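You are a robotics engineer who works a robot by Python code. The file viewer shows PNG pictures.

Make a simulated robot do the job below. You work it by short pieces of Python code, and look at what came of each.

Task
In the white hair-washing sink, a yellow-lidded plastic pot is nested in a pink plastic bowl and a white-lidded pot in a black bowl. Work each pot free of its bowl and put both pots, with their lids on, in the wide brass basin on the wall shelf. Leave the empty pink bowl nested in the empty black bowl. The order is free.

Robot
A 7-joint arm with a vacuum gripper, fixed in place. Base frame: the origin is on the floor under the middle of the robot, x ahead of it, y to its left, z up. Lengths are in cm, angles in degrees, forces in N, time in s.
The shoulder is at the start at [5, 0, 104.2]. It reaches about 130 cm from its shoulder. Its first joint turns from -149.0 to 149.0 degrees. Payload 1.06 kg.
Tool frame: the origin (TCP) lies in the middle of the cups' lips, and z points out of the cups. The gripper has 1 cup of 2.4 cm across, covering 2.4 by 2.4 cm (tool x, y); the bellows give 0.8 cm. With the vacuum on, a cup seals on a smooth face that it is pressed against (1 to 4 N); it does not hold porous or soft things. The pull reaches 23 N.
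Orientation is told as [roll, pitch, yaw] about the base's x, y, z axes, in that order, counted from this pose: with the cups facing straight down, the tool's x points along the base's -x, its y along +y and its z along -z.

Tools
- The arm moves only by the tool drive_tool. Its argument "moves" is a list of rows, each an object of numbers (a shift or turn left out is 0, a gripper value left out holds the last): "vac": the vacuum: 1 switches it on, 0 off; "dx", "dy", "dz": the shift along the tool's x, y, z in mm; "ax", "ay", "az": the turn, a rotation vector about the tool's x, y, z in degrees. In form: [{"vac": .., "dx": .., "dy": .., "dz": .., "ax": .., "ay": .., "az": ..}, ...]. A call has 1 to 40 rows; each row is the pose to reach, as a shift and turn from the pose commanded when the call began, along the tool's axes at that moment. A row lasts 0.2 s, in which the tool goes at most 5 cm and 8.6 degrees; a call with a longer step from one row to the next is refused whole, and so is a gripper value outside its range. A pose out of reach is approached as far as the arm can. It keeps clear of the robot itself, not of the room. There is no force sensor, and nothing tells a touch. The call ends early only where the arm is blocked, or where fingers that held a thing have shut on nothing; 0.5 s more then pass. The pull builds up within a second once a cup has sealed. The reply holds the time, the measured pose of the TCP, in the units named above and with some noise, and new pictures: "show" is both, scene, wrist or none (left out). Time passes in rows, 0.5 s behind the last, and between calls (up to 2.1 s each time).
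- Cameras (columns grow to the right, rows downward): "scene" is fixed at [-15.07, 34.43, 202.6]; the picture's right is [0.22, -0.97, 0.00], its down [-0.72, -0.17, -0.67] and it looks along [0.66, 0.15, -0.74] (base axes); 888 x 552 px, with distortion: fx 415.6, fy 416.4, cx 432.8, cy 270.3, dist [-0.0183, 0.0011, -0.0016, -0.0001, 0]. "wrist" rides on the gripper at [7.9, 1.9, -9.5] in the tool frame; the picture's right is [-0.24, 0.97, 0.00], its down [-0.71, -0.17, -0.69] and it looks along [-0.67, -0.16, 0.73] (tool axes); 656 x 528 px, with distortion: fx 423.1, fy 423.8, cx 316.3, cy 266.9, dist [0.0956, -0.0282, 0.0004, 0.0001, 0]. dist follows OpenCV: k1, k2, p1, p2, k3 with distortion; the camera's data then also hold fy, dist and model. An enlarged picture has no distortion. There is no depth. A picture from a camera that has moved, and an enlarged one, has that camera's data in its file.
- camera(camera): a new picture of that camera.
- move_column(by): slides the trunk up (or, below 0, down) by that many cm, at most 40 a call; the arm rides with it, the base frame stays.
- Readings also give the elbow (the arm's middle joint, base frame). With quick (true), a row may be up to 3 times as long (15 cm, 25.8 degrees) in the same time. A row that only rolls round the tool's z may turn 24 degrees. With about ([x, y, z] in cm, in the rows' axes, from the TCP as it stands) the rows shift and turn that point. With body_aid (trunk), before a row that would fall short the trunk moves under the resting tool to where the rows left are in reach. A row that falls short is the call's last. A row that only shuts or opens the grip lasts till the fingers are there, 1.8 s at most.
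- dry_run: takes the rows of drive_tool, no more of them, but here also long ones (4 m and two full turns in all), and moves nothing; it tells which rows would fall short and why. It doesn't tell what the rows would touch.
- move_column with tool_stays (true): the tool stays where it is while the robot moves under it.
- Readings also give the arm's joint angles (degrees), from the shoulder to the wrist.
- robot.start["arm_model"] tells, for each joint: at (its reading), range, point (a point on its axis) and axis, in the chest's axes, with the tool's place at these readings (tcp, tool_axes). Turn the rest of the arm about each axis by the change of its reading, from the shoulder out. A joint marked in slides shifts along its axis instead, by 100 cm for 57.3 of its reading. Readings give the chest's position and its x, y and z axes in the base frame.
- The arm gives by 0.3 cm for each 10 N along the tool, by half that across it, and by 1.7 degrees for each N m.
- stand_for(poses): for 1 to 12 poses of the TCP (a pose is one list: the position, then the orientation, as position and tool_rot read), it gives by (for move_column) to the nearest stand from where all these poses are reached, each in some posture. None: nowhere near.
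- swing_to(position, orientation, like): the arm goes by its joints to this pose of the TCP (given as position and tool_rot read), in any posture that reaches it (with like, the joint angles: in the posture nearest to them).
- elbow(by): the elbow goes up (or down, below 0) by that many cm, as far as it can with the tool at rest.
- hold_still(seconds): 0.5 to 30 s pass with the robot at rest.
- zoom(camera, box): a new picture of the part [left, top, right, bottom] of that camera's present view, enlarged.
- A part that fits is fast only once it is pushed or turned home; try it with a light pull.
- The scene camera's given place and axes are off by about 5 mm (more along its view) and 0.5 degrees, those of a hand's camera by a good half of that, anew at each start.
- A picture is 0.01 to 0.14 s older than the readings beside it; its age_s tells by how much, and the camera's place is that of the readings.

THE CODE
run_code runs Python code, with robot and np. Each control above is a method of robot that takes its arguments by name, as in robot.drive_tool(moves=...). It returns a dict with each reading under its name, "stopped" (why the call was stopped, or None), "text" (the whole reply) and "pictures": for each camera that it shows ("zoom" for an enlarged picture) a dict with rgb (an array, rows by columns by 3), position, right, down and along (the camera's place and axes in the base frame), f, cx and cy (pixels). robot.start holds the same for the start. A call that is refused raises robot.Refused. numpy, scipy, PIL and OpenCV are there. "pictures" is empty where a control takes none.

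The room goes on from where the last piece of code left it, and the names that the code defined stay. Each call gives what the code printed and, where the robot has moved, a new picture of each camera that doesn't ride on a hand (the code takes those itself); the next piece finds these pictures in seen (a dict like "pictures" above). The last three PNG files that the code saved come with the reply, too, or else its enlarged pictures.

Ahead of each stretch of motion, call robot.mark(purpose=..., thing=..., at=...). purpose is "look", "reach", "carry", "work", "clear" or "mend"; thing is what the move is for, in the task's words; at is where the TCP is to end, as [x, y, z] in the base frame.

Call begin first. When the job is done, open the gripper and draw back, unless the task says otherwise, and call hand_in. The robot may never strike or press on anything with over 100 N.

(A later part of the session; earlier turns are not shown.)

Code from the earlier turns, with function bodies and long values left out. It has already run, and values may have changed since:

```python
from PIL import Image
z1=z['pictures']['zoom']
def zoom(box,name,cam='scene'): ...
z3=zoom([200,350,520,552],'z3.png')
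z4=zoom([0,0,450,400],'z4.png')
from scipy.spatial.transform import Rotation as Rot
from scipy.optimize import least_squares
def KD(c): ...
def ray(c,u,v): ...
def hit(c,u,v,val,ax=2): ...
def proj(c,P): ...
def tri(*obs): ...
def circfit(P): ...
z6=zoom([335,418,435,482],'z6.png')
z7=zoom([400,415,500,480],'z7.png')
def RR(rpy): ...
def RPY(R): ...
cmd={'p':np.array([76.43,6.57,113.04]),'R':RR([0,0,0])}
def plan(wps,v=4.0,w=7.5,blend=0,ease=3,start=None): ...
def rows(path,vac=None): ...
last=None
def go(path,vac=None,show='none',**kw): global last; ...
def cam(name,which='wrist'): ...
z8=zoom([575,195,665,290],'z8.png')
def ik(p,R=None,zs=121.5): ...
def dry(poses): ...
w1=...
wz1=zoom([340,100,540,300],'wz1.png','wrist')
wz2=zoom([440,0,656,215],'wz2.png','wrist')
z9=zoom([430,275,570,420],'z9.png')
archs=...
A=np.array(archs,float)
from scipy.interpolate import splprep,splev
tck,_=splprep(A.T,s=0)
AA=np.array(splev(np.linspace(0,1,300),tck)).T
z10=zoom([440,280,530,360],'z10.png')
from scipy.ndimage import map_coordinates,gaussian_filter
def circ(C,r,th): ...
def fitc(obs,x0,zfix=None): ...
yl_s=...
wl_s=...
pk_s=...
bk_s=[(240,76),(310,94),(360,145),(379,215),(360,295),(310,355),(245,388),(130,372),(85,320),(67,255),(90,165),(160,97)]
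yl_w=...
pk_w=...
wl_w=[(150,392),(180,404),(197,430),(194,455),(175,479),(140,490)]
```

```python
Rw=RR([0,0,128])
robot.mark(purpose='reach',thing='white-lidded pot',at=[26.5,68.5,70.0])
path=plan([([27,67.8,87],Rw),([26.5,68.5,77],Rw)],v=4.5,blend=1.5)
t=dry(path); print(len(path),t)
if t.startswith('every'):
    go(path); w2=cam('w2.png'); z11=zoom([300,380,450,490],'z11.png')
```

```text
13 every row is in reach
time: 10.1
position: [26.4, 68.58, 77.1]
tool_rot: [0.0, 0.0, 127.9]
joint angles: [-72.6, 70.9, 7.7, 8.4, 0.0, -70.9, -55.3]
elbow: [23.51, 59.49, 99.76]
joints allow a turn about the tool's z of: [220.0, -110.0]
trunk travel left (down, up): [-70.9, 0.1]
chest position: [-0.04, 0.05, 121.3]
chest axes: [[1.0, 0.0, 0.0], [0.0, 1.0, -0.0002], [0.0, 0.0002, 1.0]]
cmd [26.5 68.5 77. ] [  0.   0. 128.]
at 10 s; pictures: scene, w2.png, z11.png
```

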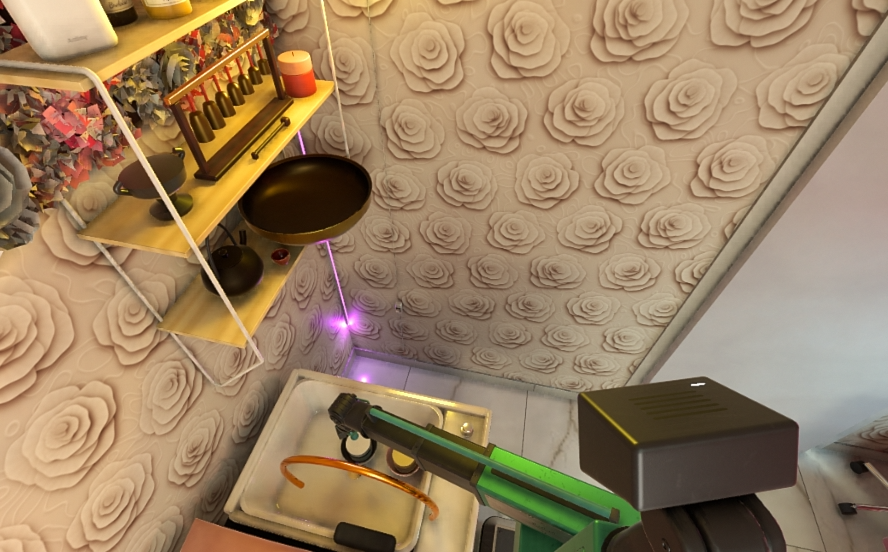

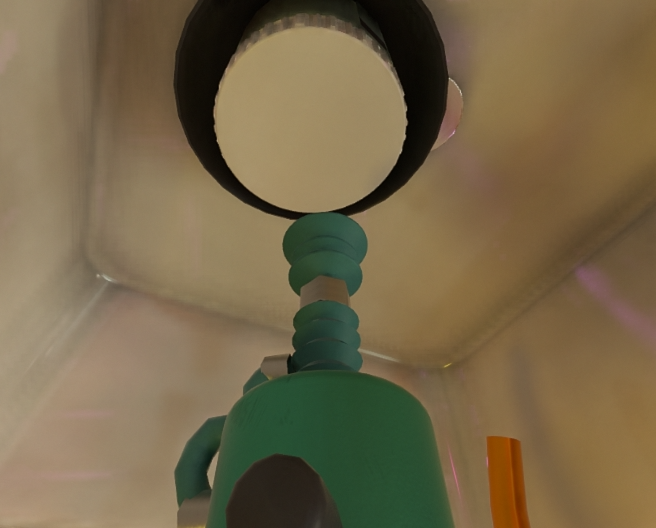

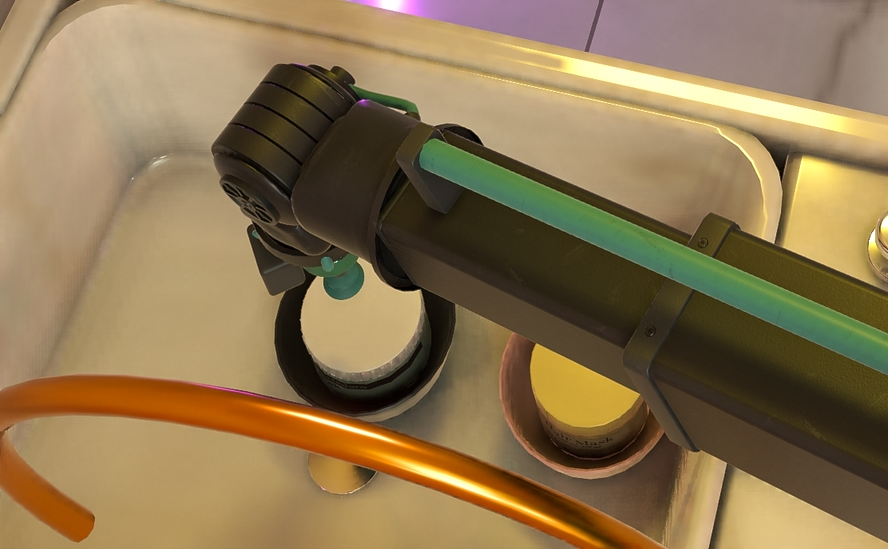

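```python
def edges(c,C,r,ths,span=8,sig=1.0):
    img=np.stack([gaussian_filter(c['rgb'][...,k].astype(float),sig) for k in range(3)],-1)
    a=proj(c,circ(C,r,ths)); b=proj(c,circ(C,r*1.02,ths)); out=[]
    for p,q in zip(a,b):
        n=(q-p)/np.linalg.norm(q-p); s=np.arange(-span,span+.01,.25); pts=p+s[:,None]*n
        if pts.min()<1 or pts[:,0].max()>img.shape[1]-2 or pts[:,1].max()>img.shape[0]-2: continue
        v=np.stack([map_coordinates(img[...,k],[pts[:,1],pts[:,0]],order=1) for k in range(3)],-1)
        g=np.linalg.norm(v[4:]-v[:-4],axis=1); out.append(pts[2+g.argmax()])
    return np.array(out)
wl_w2=[(310,26),(360,40),(395,76),(407,120),(392,170),(355,201),(270,203),(232,172),(215,120),(230,70),(265,38)]
x,e=fitc([(w2,wl_w2)],[26.5,68.5,70.3,3.85],70.3); print(x,e)
wl_w2=edges(w2,[x[0],x[1],70.3],x[3],np.linspace(0,6.28,40),3)
for z in (69.5,70,70.5,71): print(z,fitc([(w2,wl_w2)],[26.5,68.5,z,3.85],z))
cupz=zoom([270,195,380,305],'cup.png','wrist')
print(proj(cupz,circ(last['position'],1.2,np.radians(114.3+np.array([0,90,180,270])))))
print(proj(z11,last['position']))
print('floor corner',tri((z11,160,159),(w2,107,278)),'drain',hit(w2,463,104,61),hit(z6,185,470,61))
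print(fitc([(w2,[(452,80),(461,92),(463,108),(457,128),(445,142)]),(z6,[(125,470),(135,502),(160,521),(185,526),(215,518),(238,495)]),(wz1,[(222,361),(242,366),(253,382),(249,402),(236,413)])],[21,70,61,2.4]))
```

```text
[26.65 68.43 70.35  3.83] 0.022
69.5 (array([26.53, 68.79, 69.49,  4.04]), 0.025)
70 (array([26.62, 68.56, 69.96,  3.92]), 0.025)
70.5 (array([26.71, 68.34, 70.7 ,  3.8 ]), 0.024)
71 (array([26.81, 68.11, 71.  ,  3.68]), 0.023)
[[277.96 395.42]
 [471.77 257.35]
 [277.1   99.56]
 [ 83.34 256.94]]
[[338.4  258.38]]
floor corner (array([34.19, 86.3 , 65.22]), [0.12, 0.12]) drain [17.33 67.16 61.  ] [19.36 68.08 61.  ]
(array([19.23, 68.13, 62.35,  2.03]), 0.276)
at 10 s; pictures: cup.png
```

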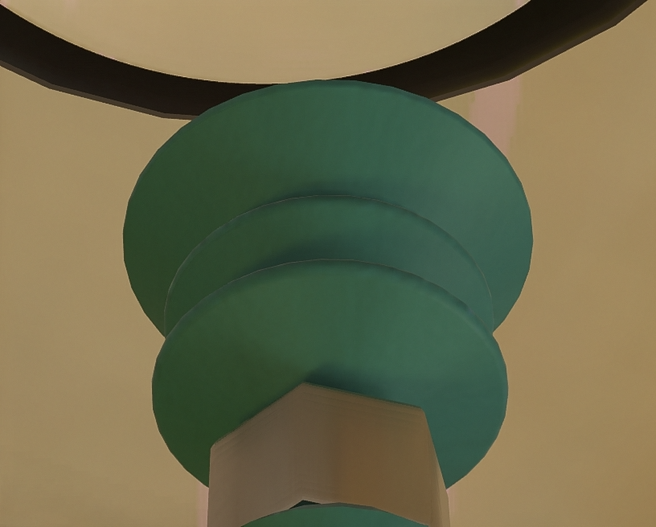

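```python
def adj(c,d):
    R=np.array([c['right'],c['down'],c['along']]).T
    R2=R@Rot.from_rotvec(d[3:],degrees=True).as_matrix()
    o=dict(c); o['position']=np.array(c['position'])+R@d[:3]; o['right'],o['down'],o['along']=R2.T; return o
def iss(c): return abs(c['position'][2]-202.6)<0.5
cup_pts=[(328,79),(400,87),(470,118),(520,180),(533,240),(520,300),(140,305),(123,240),(135,180),(185,122),(255,88)]
tcp2=np.array(last['position'])
bk_w2=edges(w2,[26.6,68.4,68.2],5.8,np.radians(np.r_[np.linspace(0,95,12),np.linspace(130,220,12)]),10)
circs={'yl':([(z6,yl_s),(wz1,yl_w)],[26.5,53.3,70,3.75]),'pk':([(z6,pk_s),(wz1,pk_w)],[26.5,53.3,68,5.8]),
'wl':([(z6,wl_s),(wz1,wl_w),(w2,wl_w2[::2])],[26.6,68.4,70.3,3.85]),'bk':([(z6,bk_s),(w2,bk_w2)],[26.6,68.4,68,5.8]),
'drain':([(w2,[(452,80),(461,92),(463,108),(457,128),(445,142)]),(z6,[(125,470),(135,502),(160,521),(185,526),(215,518),(238,495)]),(wz1,[(222,361),(242,366),(253,382),(249,402),(236,413)])],[19.5,68,62.4,2])}
pts={'knob':[(z7,589,103),(wz2,253,68)],'lev1':[(z7,470,352),(wz2,470,303)],'lev2':[(z7,461,418),(wz2,516,327)],'fc':[(z3,434,14),(w1,58,99)]}
known=[(z8,[76.42,6.55,113.05],(309,427)),(z10,[46.95,40.05,106],(307,451)),(z11,[26.42,68.56,77.08],(343,279))]
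def pack():
    return np.concatenate([np.zeros(12),[1.2,0]]+[v[1] for v in circs.values()]+[tri(*v)[0] for v in pts.values()])
def resid(x):
    ds,dw=x[:6],x[6:12]; A=lambda c: adj(c,ds if iss(c) else dw)
    o=[ds/[.4,.4,.7,.4,.4,.4],dw/[.22,.22,.4,.25,.25,.25],[(x[12]-1.2)/.04,x[13]/.08]]
    P=np.array([hit(A(cupz),u,v,tcp2[2]+x[13]) for u,v in cup_pts]); o.append((np.hypot(*(P[:,:2]-tcp2[:2]).T)-x[12])/.05)
    i=14
    for k,(obs,_) in circs.items():
        q=x[i:i+4]; i+=4
        for c,pp in obs:
            cc=A(c);P=np.array([hit(cc,u,v,q[2]) for u,v in pp]); o.append((np.hypot(*(P[:,:2]-q[:2]).T)-q[3])/.1)
    for k,obs in pts.items():
        q=x[i:i+3]; i+=3
        for c,u,v in obs: o.append((proj(A(c),q)[0]-[u,v])/c['f']/0.003)
    for c,P,uv in known: o.append((proj(A(c),np.array(P))[0]-uv)/c['f']/0.001)
    return np.concatenate(o)
s=least_squares(resid,pack(),loss='soft_l1'); x=s.x; DS,DW=x[:6],x[6:12]
print(DS,DW,x[12:14],np.std(s.fun)); i=14
for k in circs: print(k,x[i:i+4]); i+=4
for k in pts: print(k,x[i:i+3]); i+=3
print(s.fun[-22:])
C=lambda c: adj(c,DS if iss(c) else DW)
print('tap tip',tri((C(z7),190,340),(C(w1),497,200)),tri((C(z7),222,325),(C(wz2),305,495)))
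```

```text
[-0.07 -0.41  0.79  0.22 -0.14  0.08] [-0.28  0.07  0.06  0.07 -0.1  -0.37] [ 1.26 -0.01] 1.0759980889514735
yl [27.04 53.58 70.21  3.72]
pk [27.03 53.56 68.33  5.8 ]
wl [26.99 68.55 70.44  3.82]
bk [27.02 68.56 68.37  5.79]
drain [20.49 68.34 63.09  2.36]
knob [35.48 35.87 80.15]
lev1 [25.5  38.25 82.26]
lev2 [23.42 38.23 82.17]
fc [ 93.59 104.27   0.77]
[ 0.15  0.04 -0.02  0.03  0.32  0.1  -0.05  0.07  0.05  0.02 -0.01  0.01
  0.06  0.24 -0.1   0.05 -0.11  0.55  0.25 -1.66  0.2   0.28]
tap tip (array([24.5 , 47.59, 79.84]), [0.21, 0.21]) (array([24.69, 46.61, 81.63]), [0.06, 0.06])
at 10 s; pictures: none, as the robot has not moved
```

```python
robot.mark(purpose='reach',thing='white-lidded pot',at=[27.0,68.5,69.8])
path=plan([([27.03,68.5,72.5],Rw),([27.03,68.5,69.8],Rw)],v=2.0,blend=0.8)
go(path+[path[-1]]*2,vac=1); w3=cam('w3.png'); z12=zoom([300,380,450,490],'z12.png')
```

```text
time: 11.1
position: [26.92, 68.6, 73.05]
tool_rot: [0.0, 0.0, 127.9]
joint angles: [-72.3, 68.1, 8.1, 8.8, 0.0, -68.1, -55.7]
elbow: [23.93, 59.59, 96.14]
out of reach, approached as far as the arm can: row 4 (row 4: the arm would meet the robot's body; short by 1.5 cm and 0.0 degrees)
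joints allow a turn about the tool's z of: [220.0, -110.0]
trunk travel left (down, up): [-70.9, 0.1]
chest position: [-0.04, 0.05, 121.3]
chest axes: [[1.0, 0.0, 0.0001], [0.0, 1.0, -0.0002], [-0.0001, 0.0002, 1.0]]
cmd [27.03 68.5  69.8 ] [  0.   0. 128.]
at 11 s; pictures: scene, w3.png, z12.png
```

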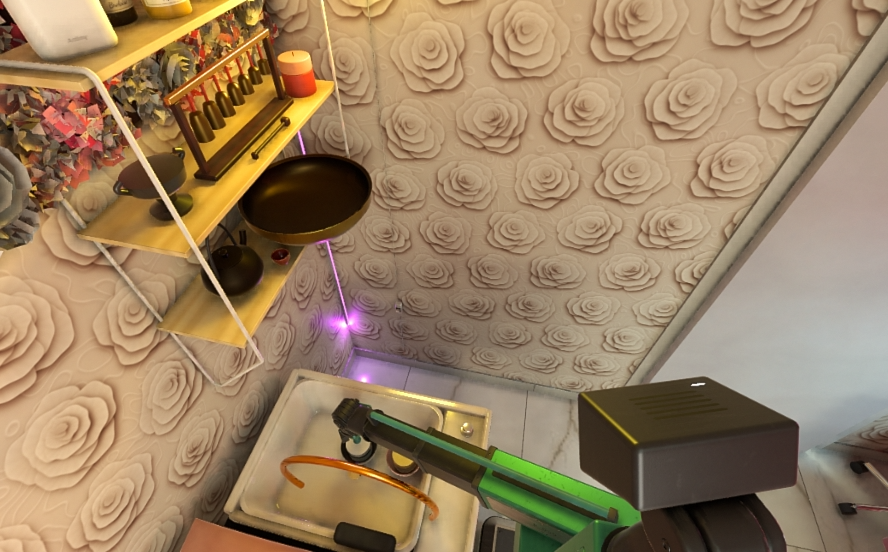

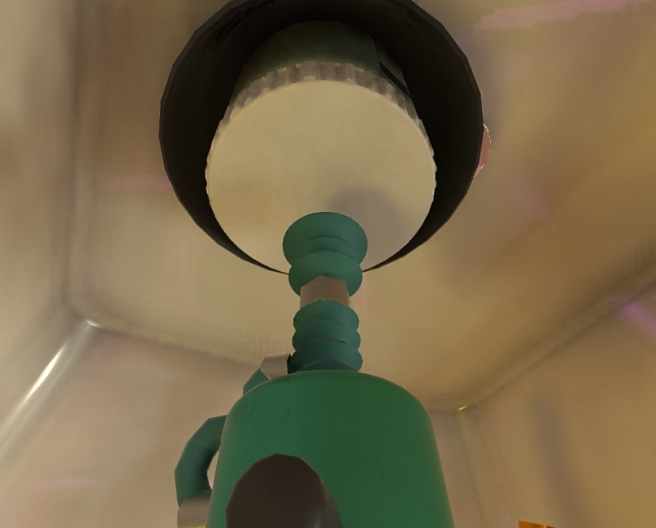

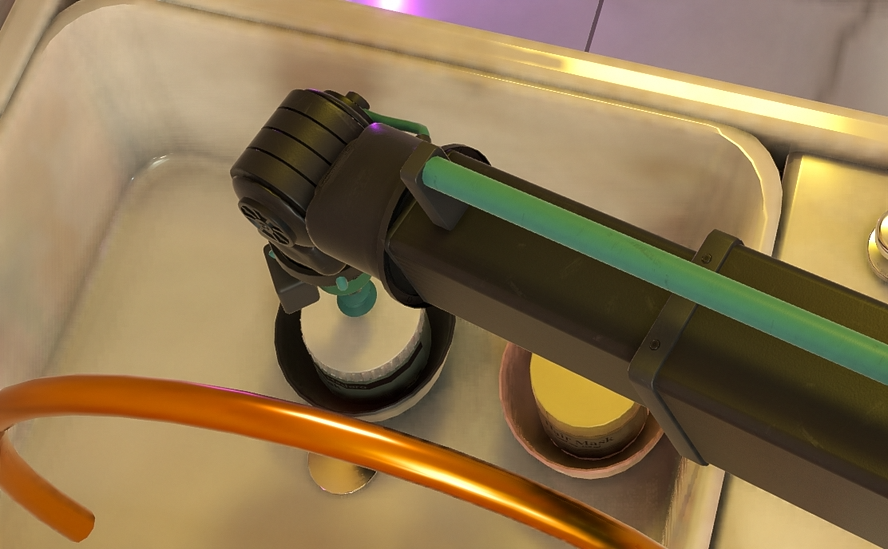

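```python
cmd['p']=np.array([26.97,68.52,73.0])
def go(path,vac=None,show='none',check=True,**kw):
    global last
    if check:
        t=dry(path)
        if not t.startswith('every'): raise RuntimeError(t)
    r=robot.drive_tool(moves=rows(path,vac),show=show,**kw); last=r
    print(r['text'])
    if r['stopped'] or 'out of reach' in r['text']:
        print('STOPPED',r['stopped']); cmd['p']=np.array(r['position']); cmd['R']=RR(r['tool_rot'])
    else: cmd['p'],cmd['R']=path[-1][0].copy(),path[-1][1].copy()
    print('cmd',cmd['p'],RPY(cmd['R']))
    return r
for xy in ([27,68.5],[27,53.6],[29,55],[30,58],[32,60],[35,50],[24,75]):
    print(xy,dry([(np.array([27,68.5,90]),Rw),(np.array(xy+[90.]),Rw),(np.array(xy+[63.]),Rw)]))
print(dry([(np.array([27,68.5,69.8]),Rw)]))
for p in ([27,68.5,69.8],[27,53.6,69.8],[27,53.6,63],[27,68.5,63]):
    print(p,robot.stand_for(poses=[p+[0,0,128]])['text'])
e3=edges(C(w3),[27,68.55,70.44],3.82,np.radians(np.linspace(145,445,40)),6)
print(fitc([(C(w3),e3),(C(w2),wl_w2)],[27,68.5,70.4,3.8]))
```

```text
[27, 68.5] would fall short: row 3 (row 3: the arm would meet the robot's body; short by 10.0 cm and 0.0 degrees; the last pose is in reach with the trunk moved by -10.0 cm; with body_aid the robot looks for a place from which the rows are in reach)
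[27, 53.6] would fall short: row 3 (row 3: the arm would meet the robot's body; short by 15.9 cm and 0.0 degrees; the last pose is in reach with the trunk moved by -20.0 cm; with body_aid the robot looks for a place from which the rows are in reach)
[29, 55] would fall short: row 3 (row 3: the arm would meet the robot's body; short by 15.0 cm and 0.0 degrees; the last pose is in reach with the trunk moved by -15.0 cm; with body_aid the robot looks for a place from which the rows are in reach)
[30, 58] would fall short: row 3 (row 3: the arm would meet the robot's body; short by 13.8 cm and 0.0 degrees; the last pose is in reach with the trunk moved by -15.0 cm; with body_aid the robot looks for a place from which the rows are in reach)
[32, 60] would fall short: row 3 (row 3: the arm would meet the robot's body; short by 12.8 cm and 0.0 degrees; the last pose is in reach with the trunk moved by -15.0 cm; with body_aid the robot looks for a place from which the rows are in reach)
[35, 50] would fall short: row 3 (row 3: the arm would meet the robot's body; short by 15.4 cm and 0.0 degrees; the last pose is in reach with the trunk moved by -20.0 cm; with body_aid the robot looks for a place from which the rows are in reach)
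[24, 75] would fall short: row 3 (row 3: the arm would meet the robot's body; short by 7.5 cm and 0.0 degrees; the last pose is in reach with the trunk moved by -10.0 cm; with body_aid the robot looks for a place from which the rows are in reach)
would fall short: row 1 (row 1: the arm would meet the robot's body; short by 3.2 cm and 0.0 degrees; the last pose is in reach with the trunk moved by -5.0 cm; with body_aid the robot looks for a place from which the rows are in reach)
[27, 68.5, 69.8] by: -10.0
[27, 53.6, 69.8] by: -10.0
[27, 53.6, 63] by: -20.0
[27, 68.5, 63] by: -10.0
(array([26.92, 68.89, 69.8 ,  3.96]), 0.071)
at 11 s; pictures: scene
```

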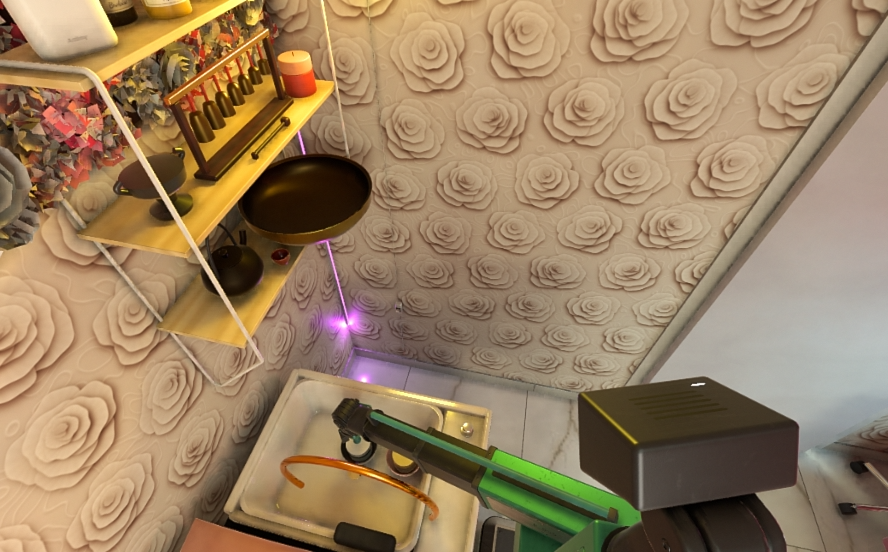

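```python
from PIL import ImageDraw
w3=cam('w3.png')
def show(c,ptsl,name,scale=1.5):
    im=Image.fromarray(c['rgb']); im=im.resize((int(im.width*scale),int(im.height*scale)),Image.BICUBIC); d=ImageDraw.Draw(im)
    for pp,col in zip(ptsl,['red','cyan','lime','blue','magenta','white']*3):
        for u,v in pp:
            u=(u+.5)*scale-.5;v=(v+.5)*scale-.5
            if abs(u)<5000 and abs(v)<5000: d.ellipse([u-1.5,v-1.5,u+1.5,v+1.5],fill=col)
    im.save(name)
e3=edges(C(w3),[27,68.55,70.44],3.82,np.radians(np.linspace(145,445,30)),5)
b3=edges(C(w3),[27,68.55,68.37],5.79,np.radians(np.linspace(145,445,30)),6)
print(w3['position'],w2['position'])
for z in (69.5,70,70.5): print(z,fitc([(C(w3),e3)],[27,68.5,z,3.8],z),fitc([(C(w2),wl_w2)],[27,68.5,z,3.8],z))
for z in (67.5,68,68.5): print(z,fitc([(C(w3),b3)],[27,68.5,z,5.8],z),fitc([(C(w2),bk_w2)],[27,68.5,z,5.8],z))
show(w3,[e3,b3],'o.png')
circs['wl'][0].append((w3,e3)); circs['bk'][0].append((w3,b3)); known.append((z12,[26.94,68.56,73.03],(356,298)))
def solve():
    global DS,DW
    s=least_squares(resid,pack(),loss='soft_l1'); x=s.x; DS,DW=x[:6],x[6:12]
    print(DS,DW,x[12:14],np.std(s.fun)); i=14
    for k in circs: print(k,x[i:i+4]); i+=4
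    for k in pts: print(k,x[i:i+3]); i+=3
solve()
```

```text
[30.33 61.1  82.39] [29.73 61.07 86.64]
69.5 (array([26.82, 69.14, 69.5 ,  4.1 ]), 0.084) (array([26.82, 69.  , 69.5 ,  4.03]), 0.027)
70 (array([26.96, 68.84, 70.  ,  3.94]), 0.081) (array([26.91, 68.77, 69.62,  3.92]), 0.026)
70.5 (array([27.11, 68.53, 70.5 ,  3.78]), 0.077) (array([27.  , 68.55, 70.5 ,  3.8 ]), 0.025)
67.5 (array([26.95, 68.98, 67.5 ,  6.07]), 0.071) (array([26.94, 68.7 , 67.89,  6.09]), 0.215)
68 (array([27.07, 68.73, 69.13,  5.87]), 0.069) (array([27.02, 68.5 , 68.1 ,  5.93]), 0.209)
68.5 (array([27.19, 68.47, 68.5 ,  5.66]), 0.066) (array([ 27.1 ,  68.3 , 169.53,   5.77]), 0.203)
[ 0.03 -0.17  0.65  0.37 -0.2   0.09] [-0.25  0.06  0.05 -0.01 -0.21 -1.15] [ 1.27 -0.01] 1.0104191021335138
yl [27.18 53.67 69.96  3.73]
pk [27.19 53.66 68.05  5.81]
wl [27.08 68.64 70.34  3.84]
bk [27.15 68.69 68.16  5.82]
drain [20.62 68.43 62.94  2.39]
knob [35.67 35.93 79.81]
lev1 [25.64 38.21 81.92]
lev2 [23.56 38.18 81.82]
fc [ 93.28 104.1    3.22]
at 11 s; pictures: w3.png, o.png
```

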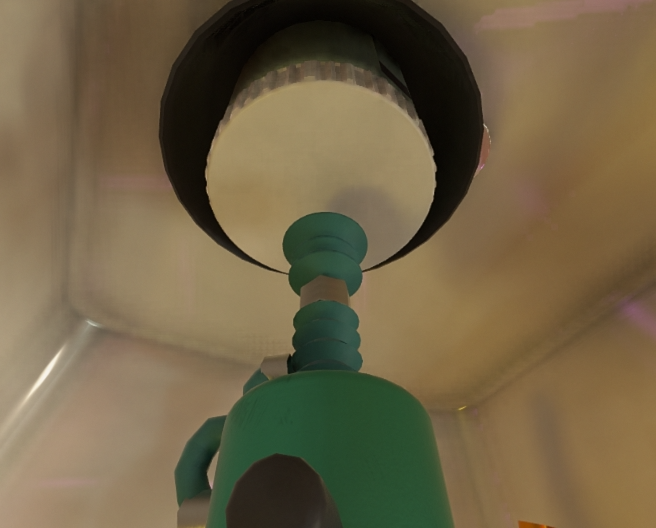

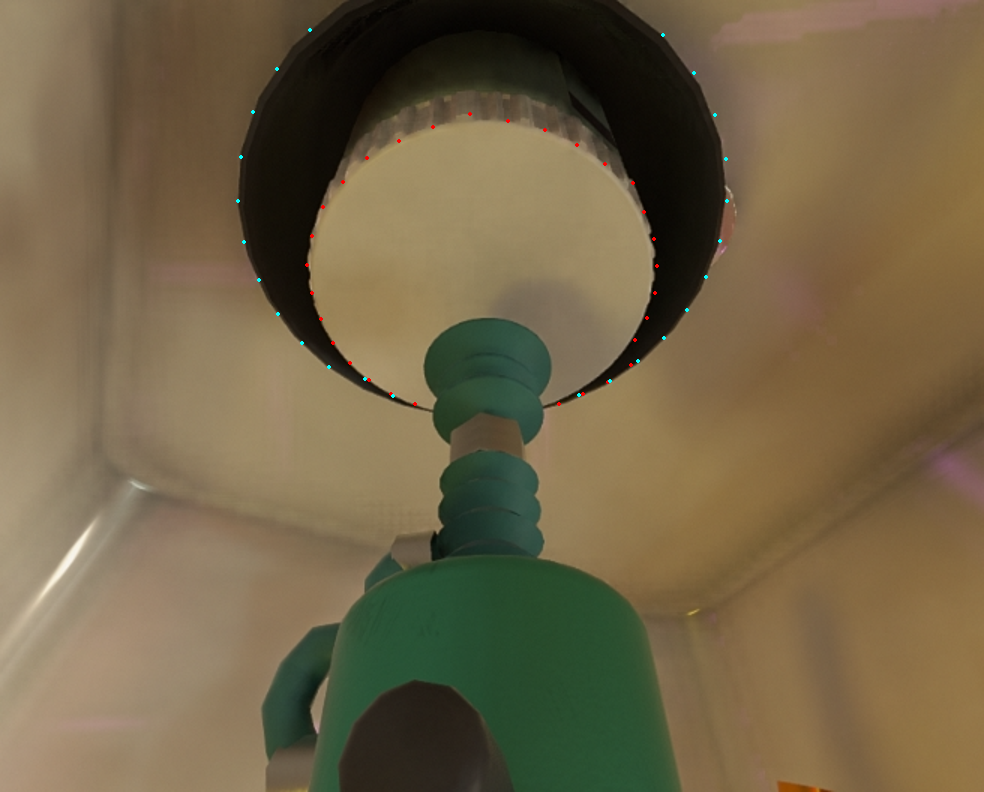

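```python
DS=np.array([-0.04,-0.33,0.75,0.27,-0.16,0.08]); DW=np.array([-0.27,0.07,0.06,0.05,-0.13,-0.45])
robot.mark(purpose='reach',thing='white-lidded pot',at=[27.0,68.5,69.65])
def col(by,stay=False):
    global last
    r=robot.move_column(by=by,tool_stays=True) if stay else robot.move_column(by=by); last=r; print(r['text'])
    if not stay: cmd['p']=cmd['p']+[0,0,by]
    print('cmd',cmd['p'])
col(-3.35); w4=cam('w4.png')
```

```text
time: 11.9
position: [26.84, 68.54, 72.61]
tool_rot: [0.0, 0.0, 127.9]
joint angles: [-72.3, 67.7, 8.2, 8.9, 0.0, -67.7, -55.7]
elbow: [24.24, 59.69, 95.95]
trunk travel left (down, up): [-70.7, 0.3]
chest position: [-0.1, 0.02, 121.45]
chest axes: [[1.0, 0.0, 0.0], [0.0, 1.0, -0.0004], [0.0, 0.0004, 1.0]]
stopped: the arm was blocked (arm near the robot's body); the commanded pose is now the measured one
cmd [26.97 68.52 69.65]
at 12 s; pictures: scene, w4.png
```

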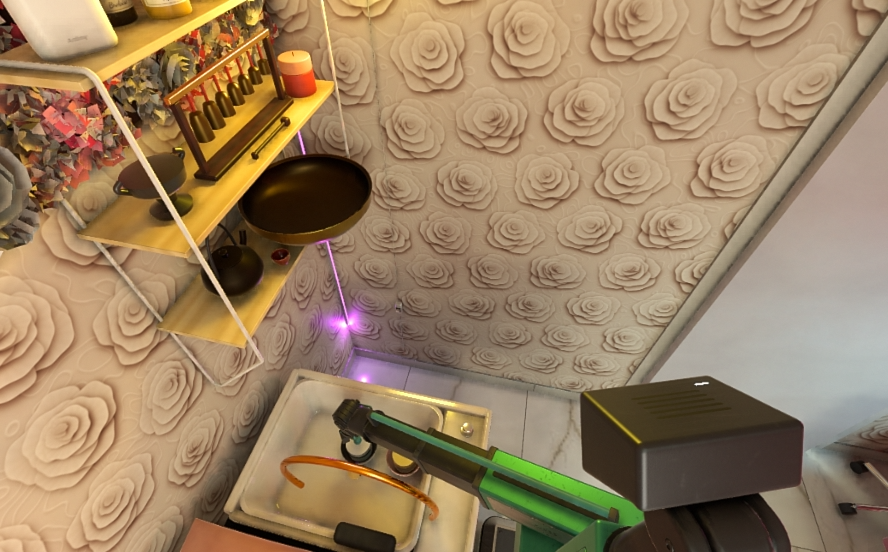

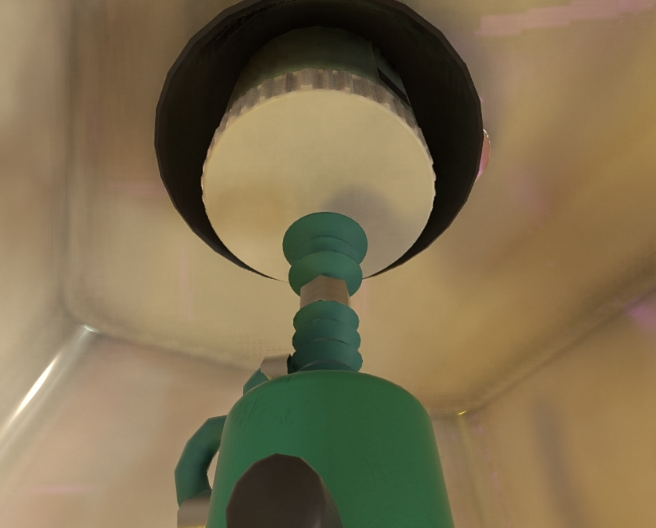

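```python
cmd['p']=np.array([26.87,68.52,72.6])
def col(by,stay=False):
    global last
    r=robot.move_column(by=by,tool_stays=True) if stay else robot.move_column(by=by); last=r; print(r['text'])
    if r['stopped']: cmd['p']=np.array(r['position']); cmd['R']=RR(r['tool_rot'])
    elif not stay: cmd['p']=cmd['p']+[0,0,by]
    print('cmd',cmd['p']); return not r['stopped']
robot.mark(purpose='mend',thing='white-lidded pot',at=[26.9,68.5,72.6])
col(-7,True)
```

```text
time: 13.7
position: [26.88, 68.52, 72.71]
tool_rot: [0.0, 0.0, 127.9]
joint angles: [-72.3, 73.0, 7.5, 8.1, 0.0, -73.0, -55.7]
elbow: [24.1, 59.41, 95.0]
trunk travel left (down, up): [-63.7, 7.3]
chest position: [-0.06, 0.02, 113.86]
chest axes: [[1.0, 0.0, 0.0], [0.0, 1.0, -0.0002], [0.0, 0.0002, 1.0]]
cmd [26.87 68.52 72.6 ]
at 14 s; pictures: scene
```

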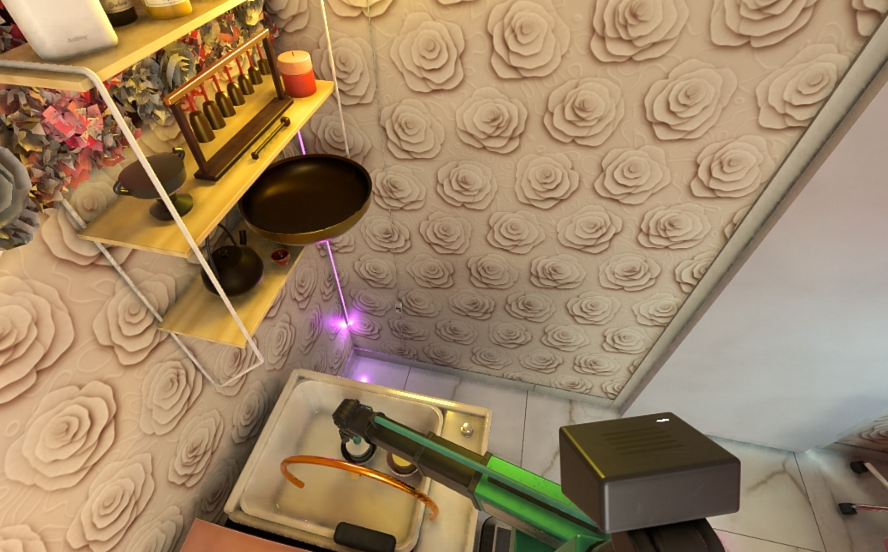

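```python
cmd['p']=np.array([26.87,68.52,72.66])
robot.mark(purpose='reach',thing='white-lidded pot',at=[27.05,68.58,69.7])
path=plan([([27.05,68.58,69.7],Rw)],v=1.6,ease=2)
go(path+[path[-1]]*2,vac=1); w4=cam('w4.png')
```

```text
time: 14.8
position: [26.97, 68.5, 70.16]
tool_rot: [-0.1, 0.0, 127.9]
joint angles: [-72.1, 71.2, 7.7, 8.4, 0.0, -71.1, -55.8]
elbow: [24.35, 59.63, 92.98]
joints allow a turn about the tool's z of: [220.0, -110.0]
trunk travel left (down, up): [-63.7, 7.3]
chest position: [-0.03, -0.07, 114.0]
chest axes: [[1.0, 0.0003, 0.0006], [-0.0003, 1.0, 0.0009], [-0.0006, -0.0009, 1.0]]
cmd [27.05 68.58 69.7 ] [  0.   0. 128.]
at 15 s; pictures: scene, w4.png
```

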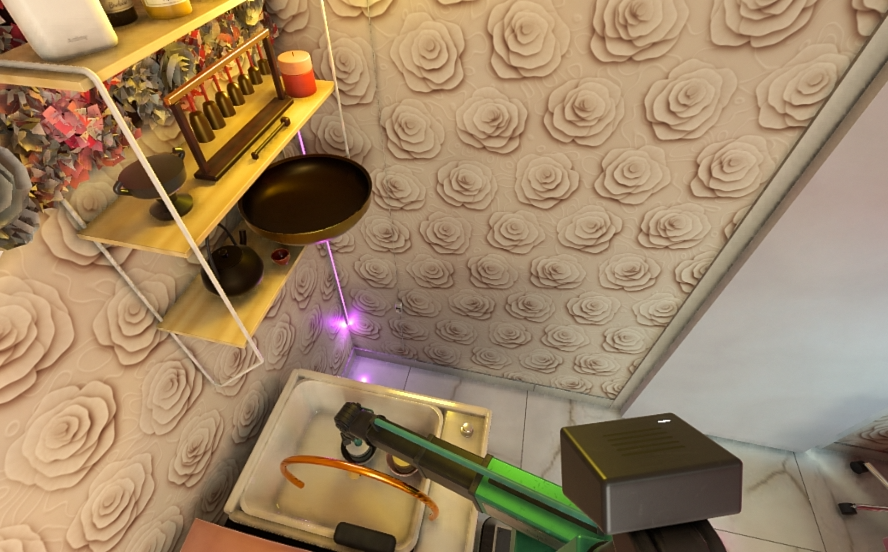

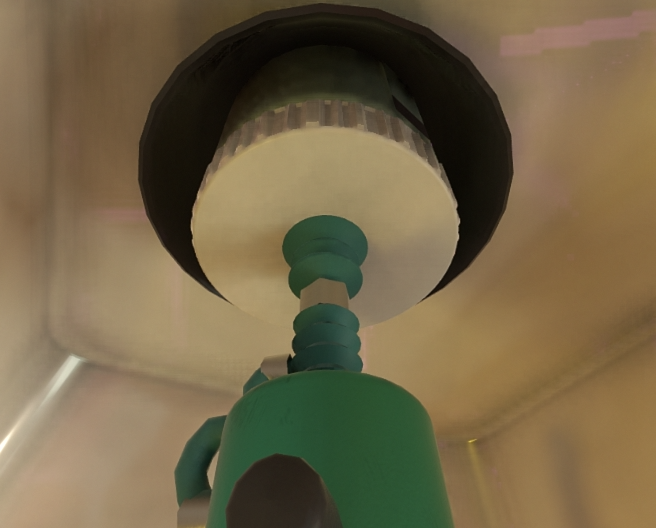

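```python
robot.mark(purpose='work',thing='white-lidded pot',at=[27.05,68.58,74])
path=plan([([27.05,68.58,74],Rw)],v=1.0,ease=2)
go(path,vac=1); w5=cam('w5.png'); z13=zoom([300,380,450,490],'z13.png')
```

```text
time: 16.3
position: [27.21, 68.62, 74.01]
tool_rot: [0.0, 0.1, 127.9]
joint angles: [-72.1, 74.0, 7.4, 8.0, 0.0, -74.0, -55.9]
elbow: [23.94, 59.34, 96.05]
joints allow a turn about the tool's z of: [220.0, -110.0]
trunk travel left (down, up): [-63.7, 7.3]
chest position: [0.08, -0.02, 113.94]
chest axes: [[1.0, 0.0, 0.0001], [0.0, 1.0, -0.0001], [-0.0001, 0.0001, 1.0]]
cmd [27.05 68.58 74.  ] [  0.   0. 128.]
at 16 s; pictures: scene, w5.png, z13.png
```

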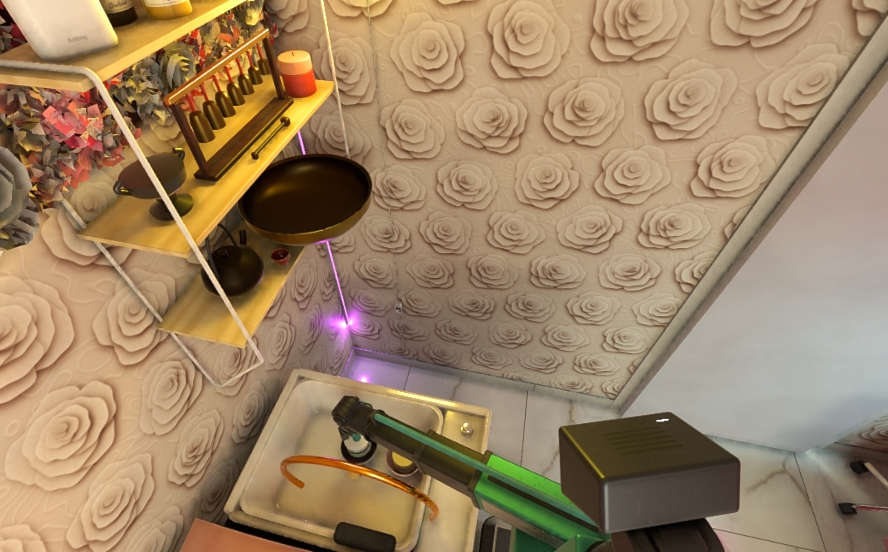

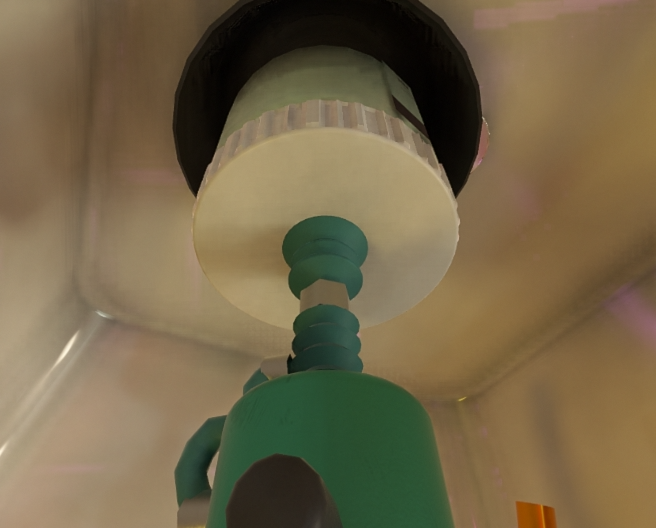

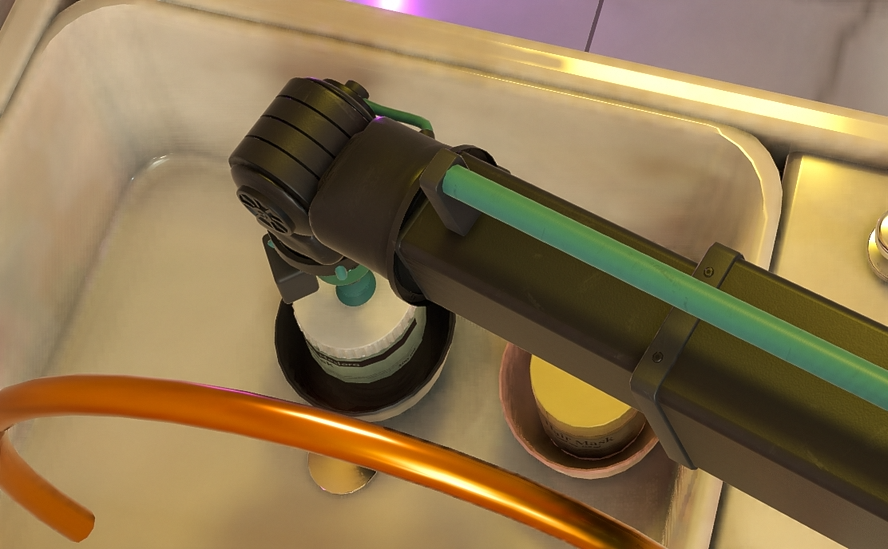

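```python
def RT(yaw,tilt=0,az=0):
    a=np.radians(az); ax=np.array([np.sin(a),-np.cos(a),0.])
    return Rot.from_rotvec(ax*np.radians(tilt)).as_matrix()@RR([0,0,yaw])
print(RT(112,5,50)[:,2])
robot.mark(purpose='carry',thing='white-lidded pot',at=[68,80,137])
col(7.2)
cmd['p'][2]=last['position'][2]
path=plan([([29,67.5,90],RT(126)),([48,57,120],RT(117,2,50)),([55,59,141.5],RT(112,5,50))],v=4.5,blend=3)
print(len(path),ik(*path[-1],121.3))
go(path,vac=1); w6=cam('w6.png'); z14=zoom([220,110,440,310],'z14.png')
```

```text
[ 0.06  0.07 -1.  ]
time: 17.7
position: [27.22, 68.71, 81.11]
tool_rot: [0.0, 0.1, 127.9]
joint angles: [-72.1, 74.0, 7.4, 8.0, 0.0, -74.0, -55.9]
elbow: [24.35, 59.21, 103.45]
trunk travel left (down, up): [-70.9, 0.1]
chest position: [-0.01, 0.06, 121.2]
chest axes: [[1.0, 0.0, 0.0], [0.0, 1.0, -0.0001], [0.0, 0.0001, 1.0]]
cmd [27.05 68.58 81.2 ]
18 {'az': np.float64(49.7), 'el': np.float64(27.5), 'L': np.float64(85.3), 'j6': np.float64(112.5)}
time: 21.8
position: [54.9, 58.69, 141.57]
tool_rot: [-4.3, -2.5, 112.1]
joint angles: [-49.6, 117.7, 10.4, 10.9, 0.2, -112.8, -62.3]
elbow: [48.03, 50.99, 156.55]
joints allow a turn about the tool's z of: [20.0, -110.0]
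trunk travel left (down, up): [-70.9, 0.1]
chest position: [-0.01, 0.06, 121.2]
chest axes: [[1.0, 0.0, 0.0001], [0.0, 1.0, -0.0002], [-0.0001, 0.0002, 1.0]]
cmd [ 55.   59.  141.5] [ -4.42  -2.35 112.09]
at 22 s; pictures: scene, w6.png, z14.png
```

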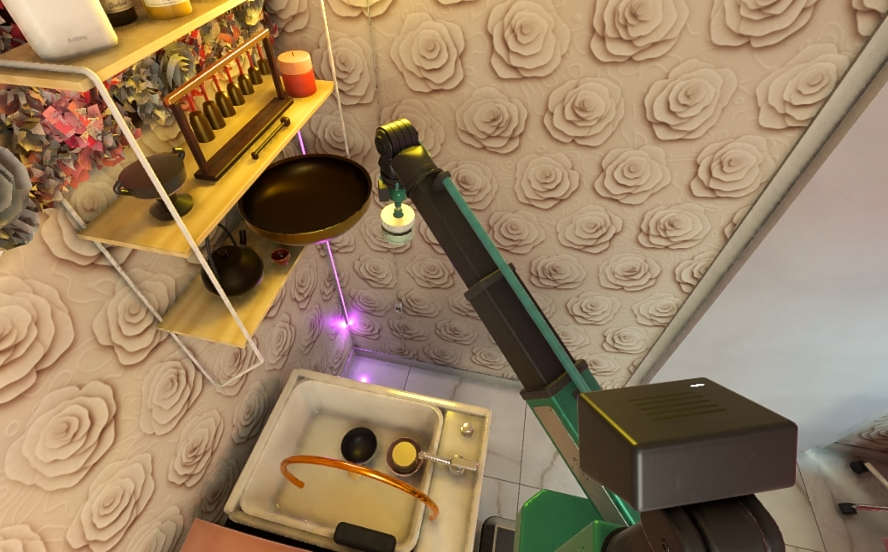

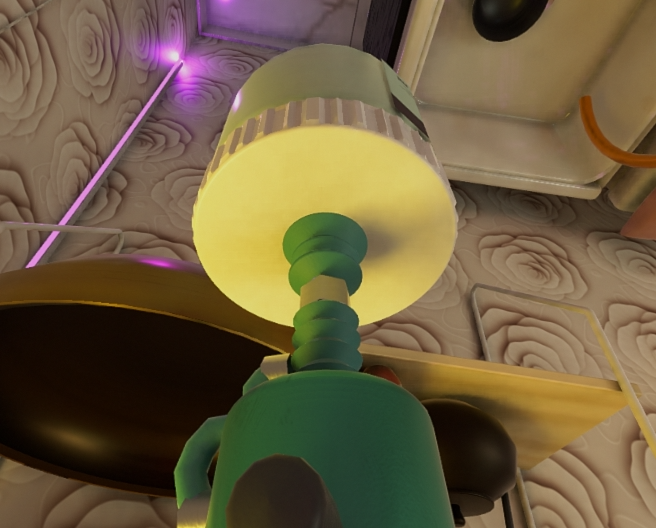

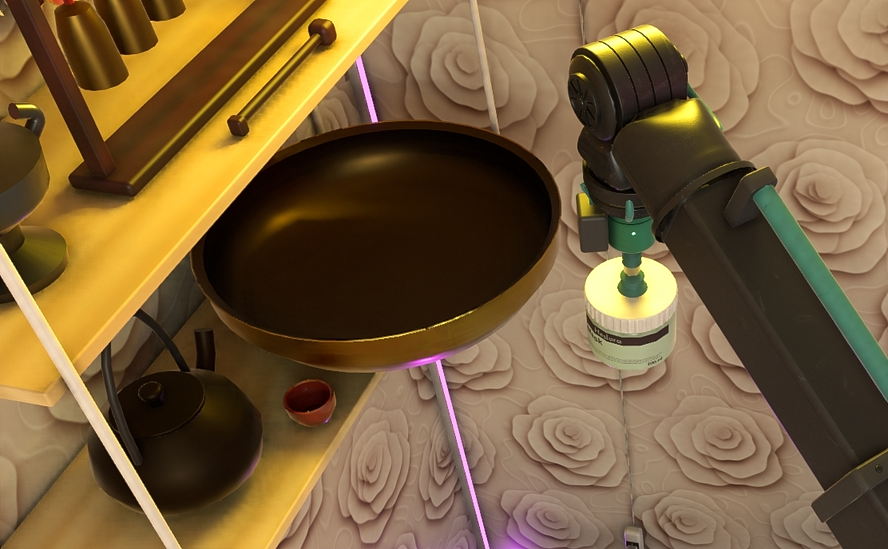

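```python
def gam(c,name,g=0.5):
    Image.fromarray((255*(c['rgb']/255.)**g).astype(np.uint8)).save(name)
wz3=zoom([0,240,320,528],'wz3.png','wrist'); gam(wz3,'wz3.png')
wz4=zoom([340,270,656,528],'wz4.png','wrist')
z15=zoom([230,145,385,250],'z15.png'); gam(z15,'z15.png')
```

```text
at 22 s; pictures: wz3.png, wz4.png, z15.png
```

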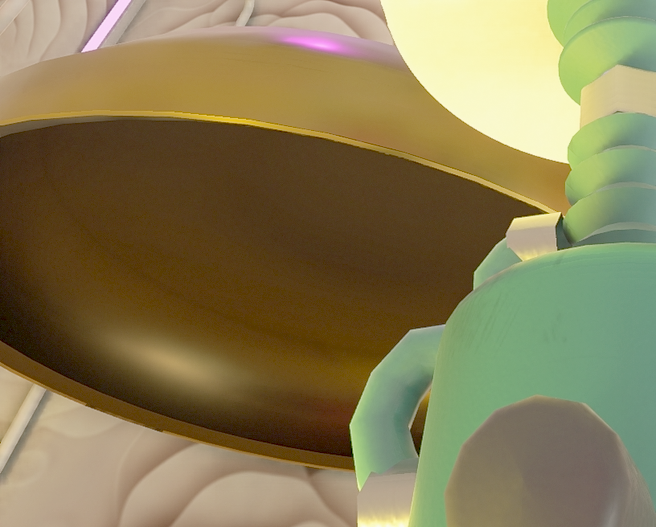

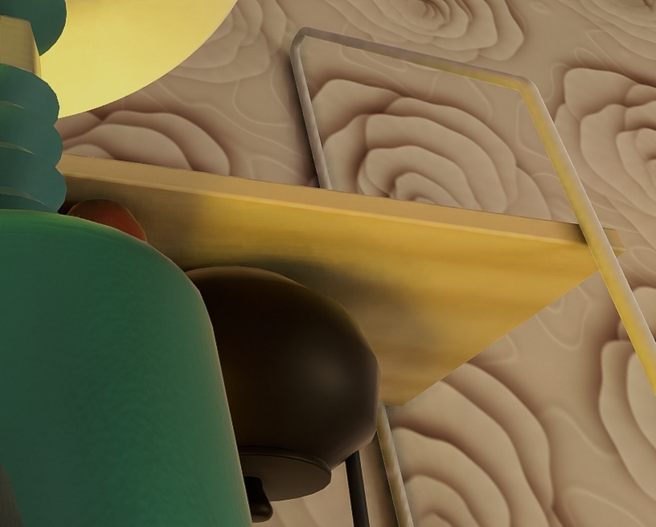

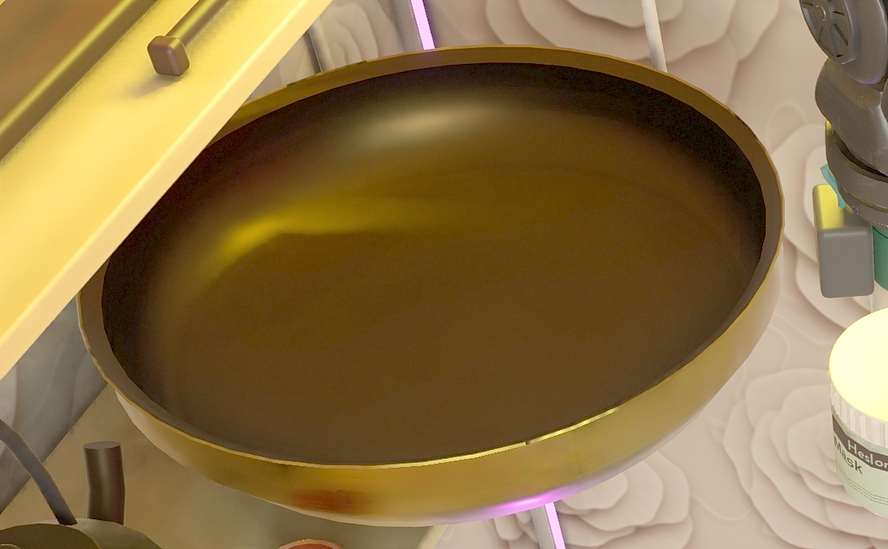

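```python
rs=[(77,300),(88,355),(115,390),(175,432),(260,461),(350,468),(450,462),(530,444),(620,408),(700,355),(760,290),(784,225),(770,160),(720,102),(650,68),(570,49),(480,44),(380,58),(290,84)]
rw=[(0,125),(80,113),(160,111),(250,120),(350,140),(450,168),(530,197),(20,378),(100,410),(200,440),(300,464),(345,470)]
print('rim',fitc([(C(z15),rs),(C(wz3),rw)],[66,88,135,17]))
for z in (134,135,136,137,138): print(z,fitc([(C(z15),rs)],[66,88,z,17],z),fitc([(C(wz3),rw)],[66,88,z,17],z))
z16=zoom([145,290,285,400],'z16.png'); z17=zoom([60,190,220,290],'z17.png'); z18=zoom([250,40,370,160],'z18.png')
print('shelf corner',tri((C(z4),386,470),(C(wz4),624,248)),tri((C(z4),268,449),(C(wz4),400,405)))
print('frame',tri((C(z4),410,494),(C(wz4),528,84)),tri((C(z4),350,525),(C(wz4),300,34)))
```

```text
rim (array([ 64.5 ,  86.89, 136.9 ,  17.24]), 0.126)
134 (array([ 68.  ,  89.24, 134.23,  17.98]), 0.069) (array([ 66.19,  94.76, 134.  ,  21.  ]), 0.213)
135 (array([ 66.8 ,  88.44, 135.73,  17.72]), 0.068) (array([ 65.57,  92.05, 135.17,  19.73]), 0.2)
136 (array([ 65.59,  87.64, 136.  ,  17.46]), 0.067) (array([ 64.95,  89.34, 136.  ,  18.45]), 0.187)
137 (array([ 64.38,  86.84, 137.08,  17.19]), 0.066) (array([ 64.32,  86.63, 137.  ,  17.18]), 0.174)
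138 (array([ 63.18,  86.04, 138.35,  16.93]), 0.065) (array([ 63.7 ,  83.92, 137.69,  15.9 ]), 0.161)
shelf corner (array([ 22.23,  83.24, 128.85]), [0.21, 0.21]) (array([ 21.9 , 104.09, 128.62]), [0.1, 0.1])
frame (array([ 23.51,  83.02, 119.73]), [0.15, 0.15]) (array([ 23.64, 102.82,  99.64]), [0.33, 0.33])
at 22 s; pictures: z16.png, z17.png, z18.png
```

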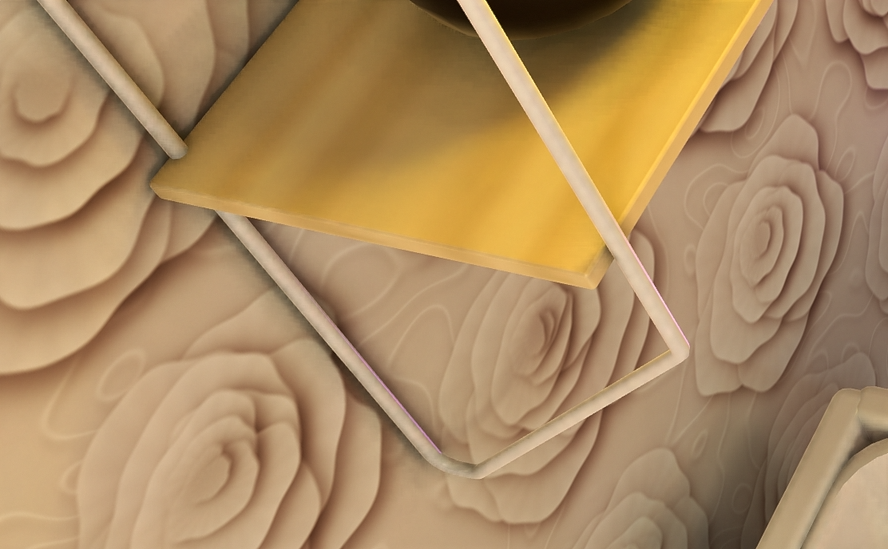

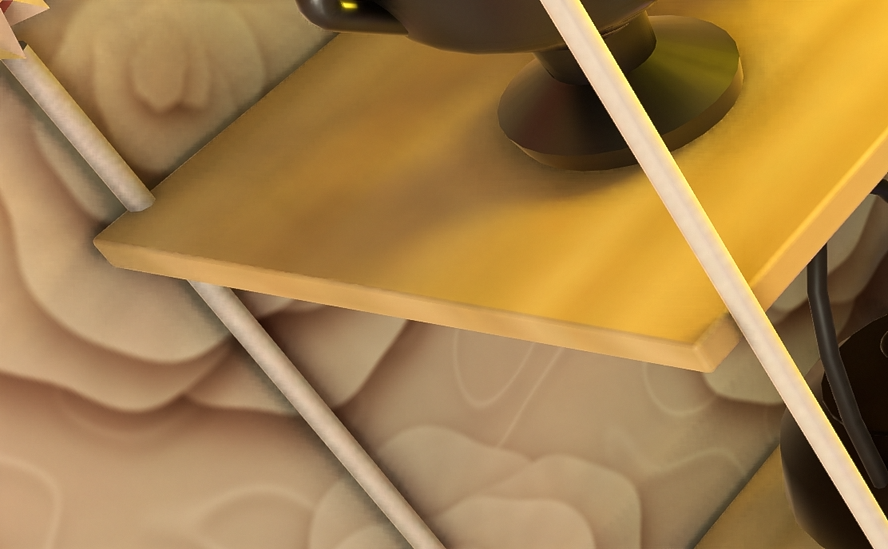

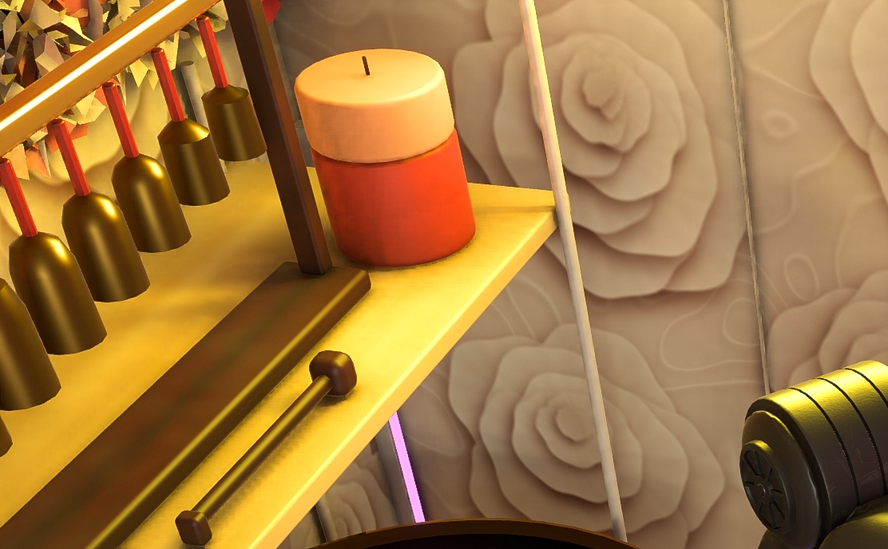

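```python
print('low',tri((C(z16),589,273),(C(wz4),624,248)),tri((C(z16),150,183),(C(wz4),400,405)),tri((C(z16),596,288),(C(wz4),615,230)))
print('low edge',hit(C(z16),764,0,129),hit(C(wz4),70,172,129),hit(C(wz4),300,206,129))
print('mid back',hit(C(z17),94,241,104.1,1),hit(C(z17),114,266,104.1,1))
for z in (155.5,156,156.5):print('mid front',hit(C(z17),696,345,z),hit(C(z17),885,135,z),hit(C(z18),552,212,z),hit(C(z18),228,540,z))
BC=np.array([64.5,86.9])
def prof(c,sil):
    out=[]
    for z in np.arange(128.5,137.1,0.5):
        P=np.array([hit(c,u,v,z) for u,v in sil]); out.append((z,np.hypot(*(P[:,:2]-BC).T).min()))
    return np.array(out)
def dens(p):
    tck,_=splprep(np.array(p,float).T,s=0,k=2); return np.array(splev(np.linspace(0,1,100),tck)).T
a=prof(C(wz3),dens([(0,77),(80,53),(160,35),(240,27),(320,31),(390,44)])); b=prof(C(z15),dens([(118,400),(160,445),(230,490),(320,517),(410,526),(500,515),(570,494),(650,450),(720,390),(770,325),(783,265)]))
print(np.c_[a,b[:,1]])
def enh(c,lo,hi,s=1.5):
    g=gaussian_filter(c['rgb'].astype(float).sum(2),s); g=np.log(g+5); g=g-gaussian_filter(g,14)
    o=dict(c); o['rgb']=np.repeat(np.clip(128+g*1800,0,255).astype(np.uint8)[...,None],3,2); return o
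th=np.linspace(0,6.28,40)
show(enh(z15,0,0),[proj(C(z15),circ([64.5,86.9,130],r,th)) for r in (8,11,14)],'o1.png',1)
show(enh(wz3,0,0),[proj(C(wz3),circ([64.5,86.9,130],r,th)) for r in (8,11,14)],'o2.png',1.3)
```

```text
low (array([ 22.07,  83.34, 128.72]), [0.16, 0.16]) (array([ 21.92, 104.34, 128.75]), [0.14, 0.14]) (array([ 22.  ,  83.39, 127.73]), [0.11, 0.11])
low edge [ 37.26  83.17 129.  ] [ 48.05  82.92 129.  ] [ 37.61  83.01 129.  ]
mid back [ 21.73 104.1  156.04] [ 21.69 104.1  155.03]
mid front [ 22.26  83.92 155.5 ] [ 32.1   83.89 155.5 ] [ 84.76  83.99 155.5 ] [ 49.94  85.29 155.5 ]
mid front [ 21.87  83.39 156.  ] [ 31.6   83.36 156.  ] [ 83.7   83.46 156.  ] [ 49.26  84.75 156.  ]
mid front [ 21.48  82.86 156.5 ] [ 31.11  82.84 156.5 ] [ 82.64  82.93 156.5 ] [ 48.57  84.21 156.5 ]
[[128.5   12.13  11.97]
 [129.    12.71  12.53]
 [129.5   13.29  13.08]
 [130.    13.85  13.58]
 [130.5   14.33  14.07]
 [131.    14.75  14.53]
 [131.5   15.14  14.97]
 [132.    15.5   15.4 ]
 [132.5   15.85  15.81]
 [133.    16.19  16.22]
 [133.5   16.51  16.48]
 [134.    16.83  16.66]
 [134.5   17.14  16.81]
 [135.    17.44  16.93]
 [135.5   17.77  17.03]
 [136.    18.15  17.15]
 [136.5   18.56  17.29]
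 [137.    19.    17.46]]
at 22 s; pictures: o1.png, o2.png
```

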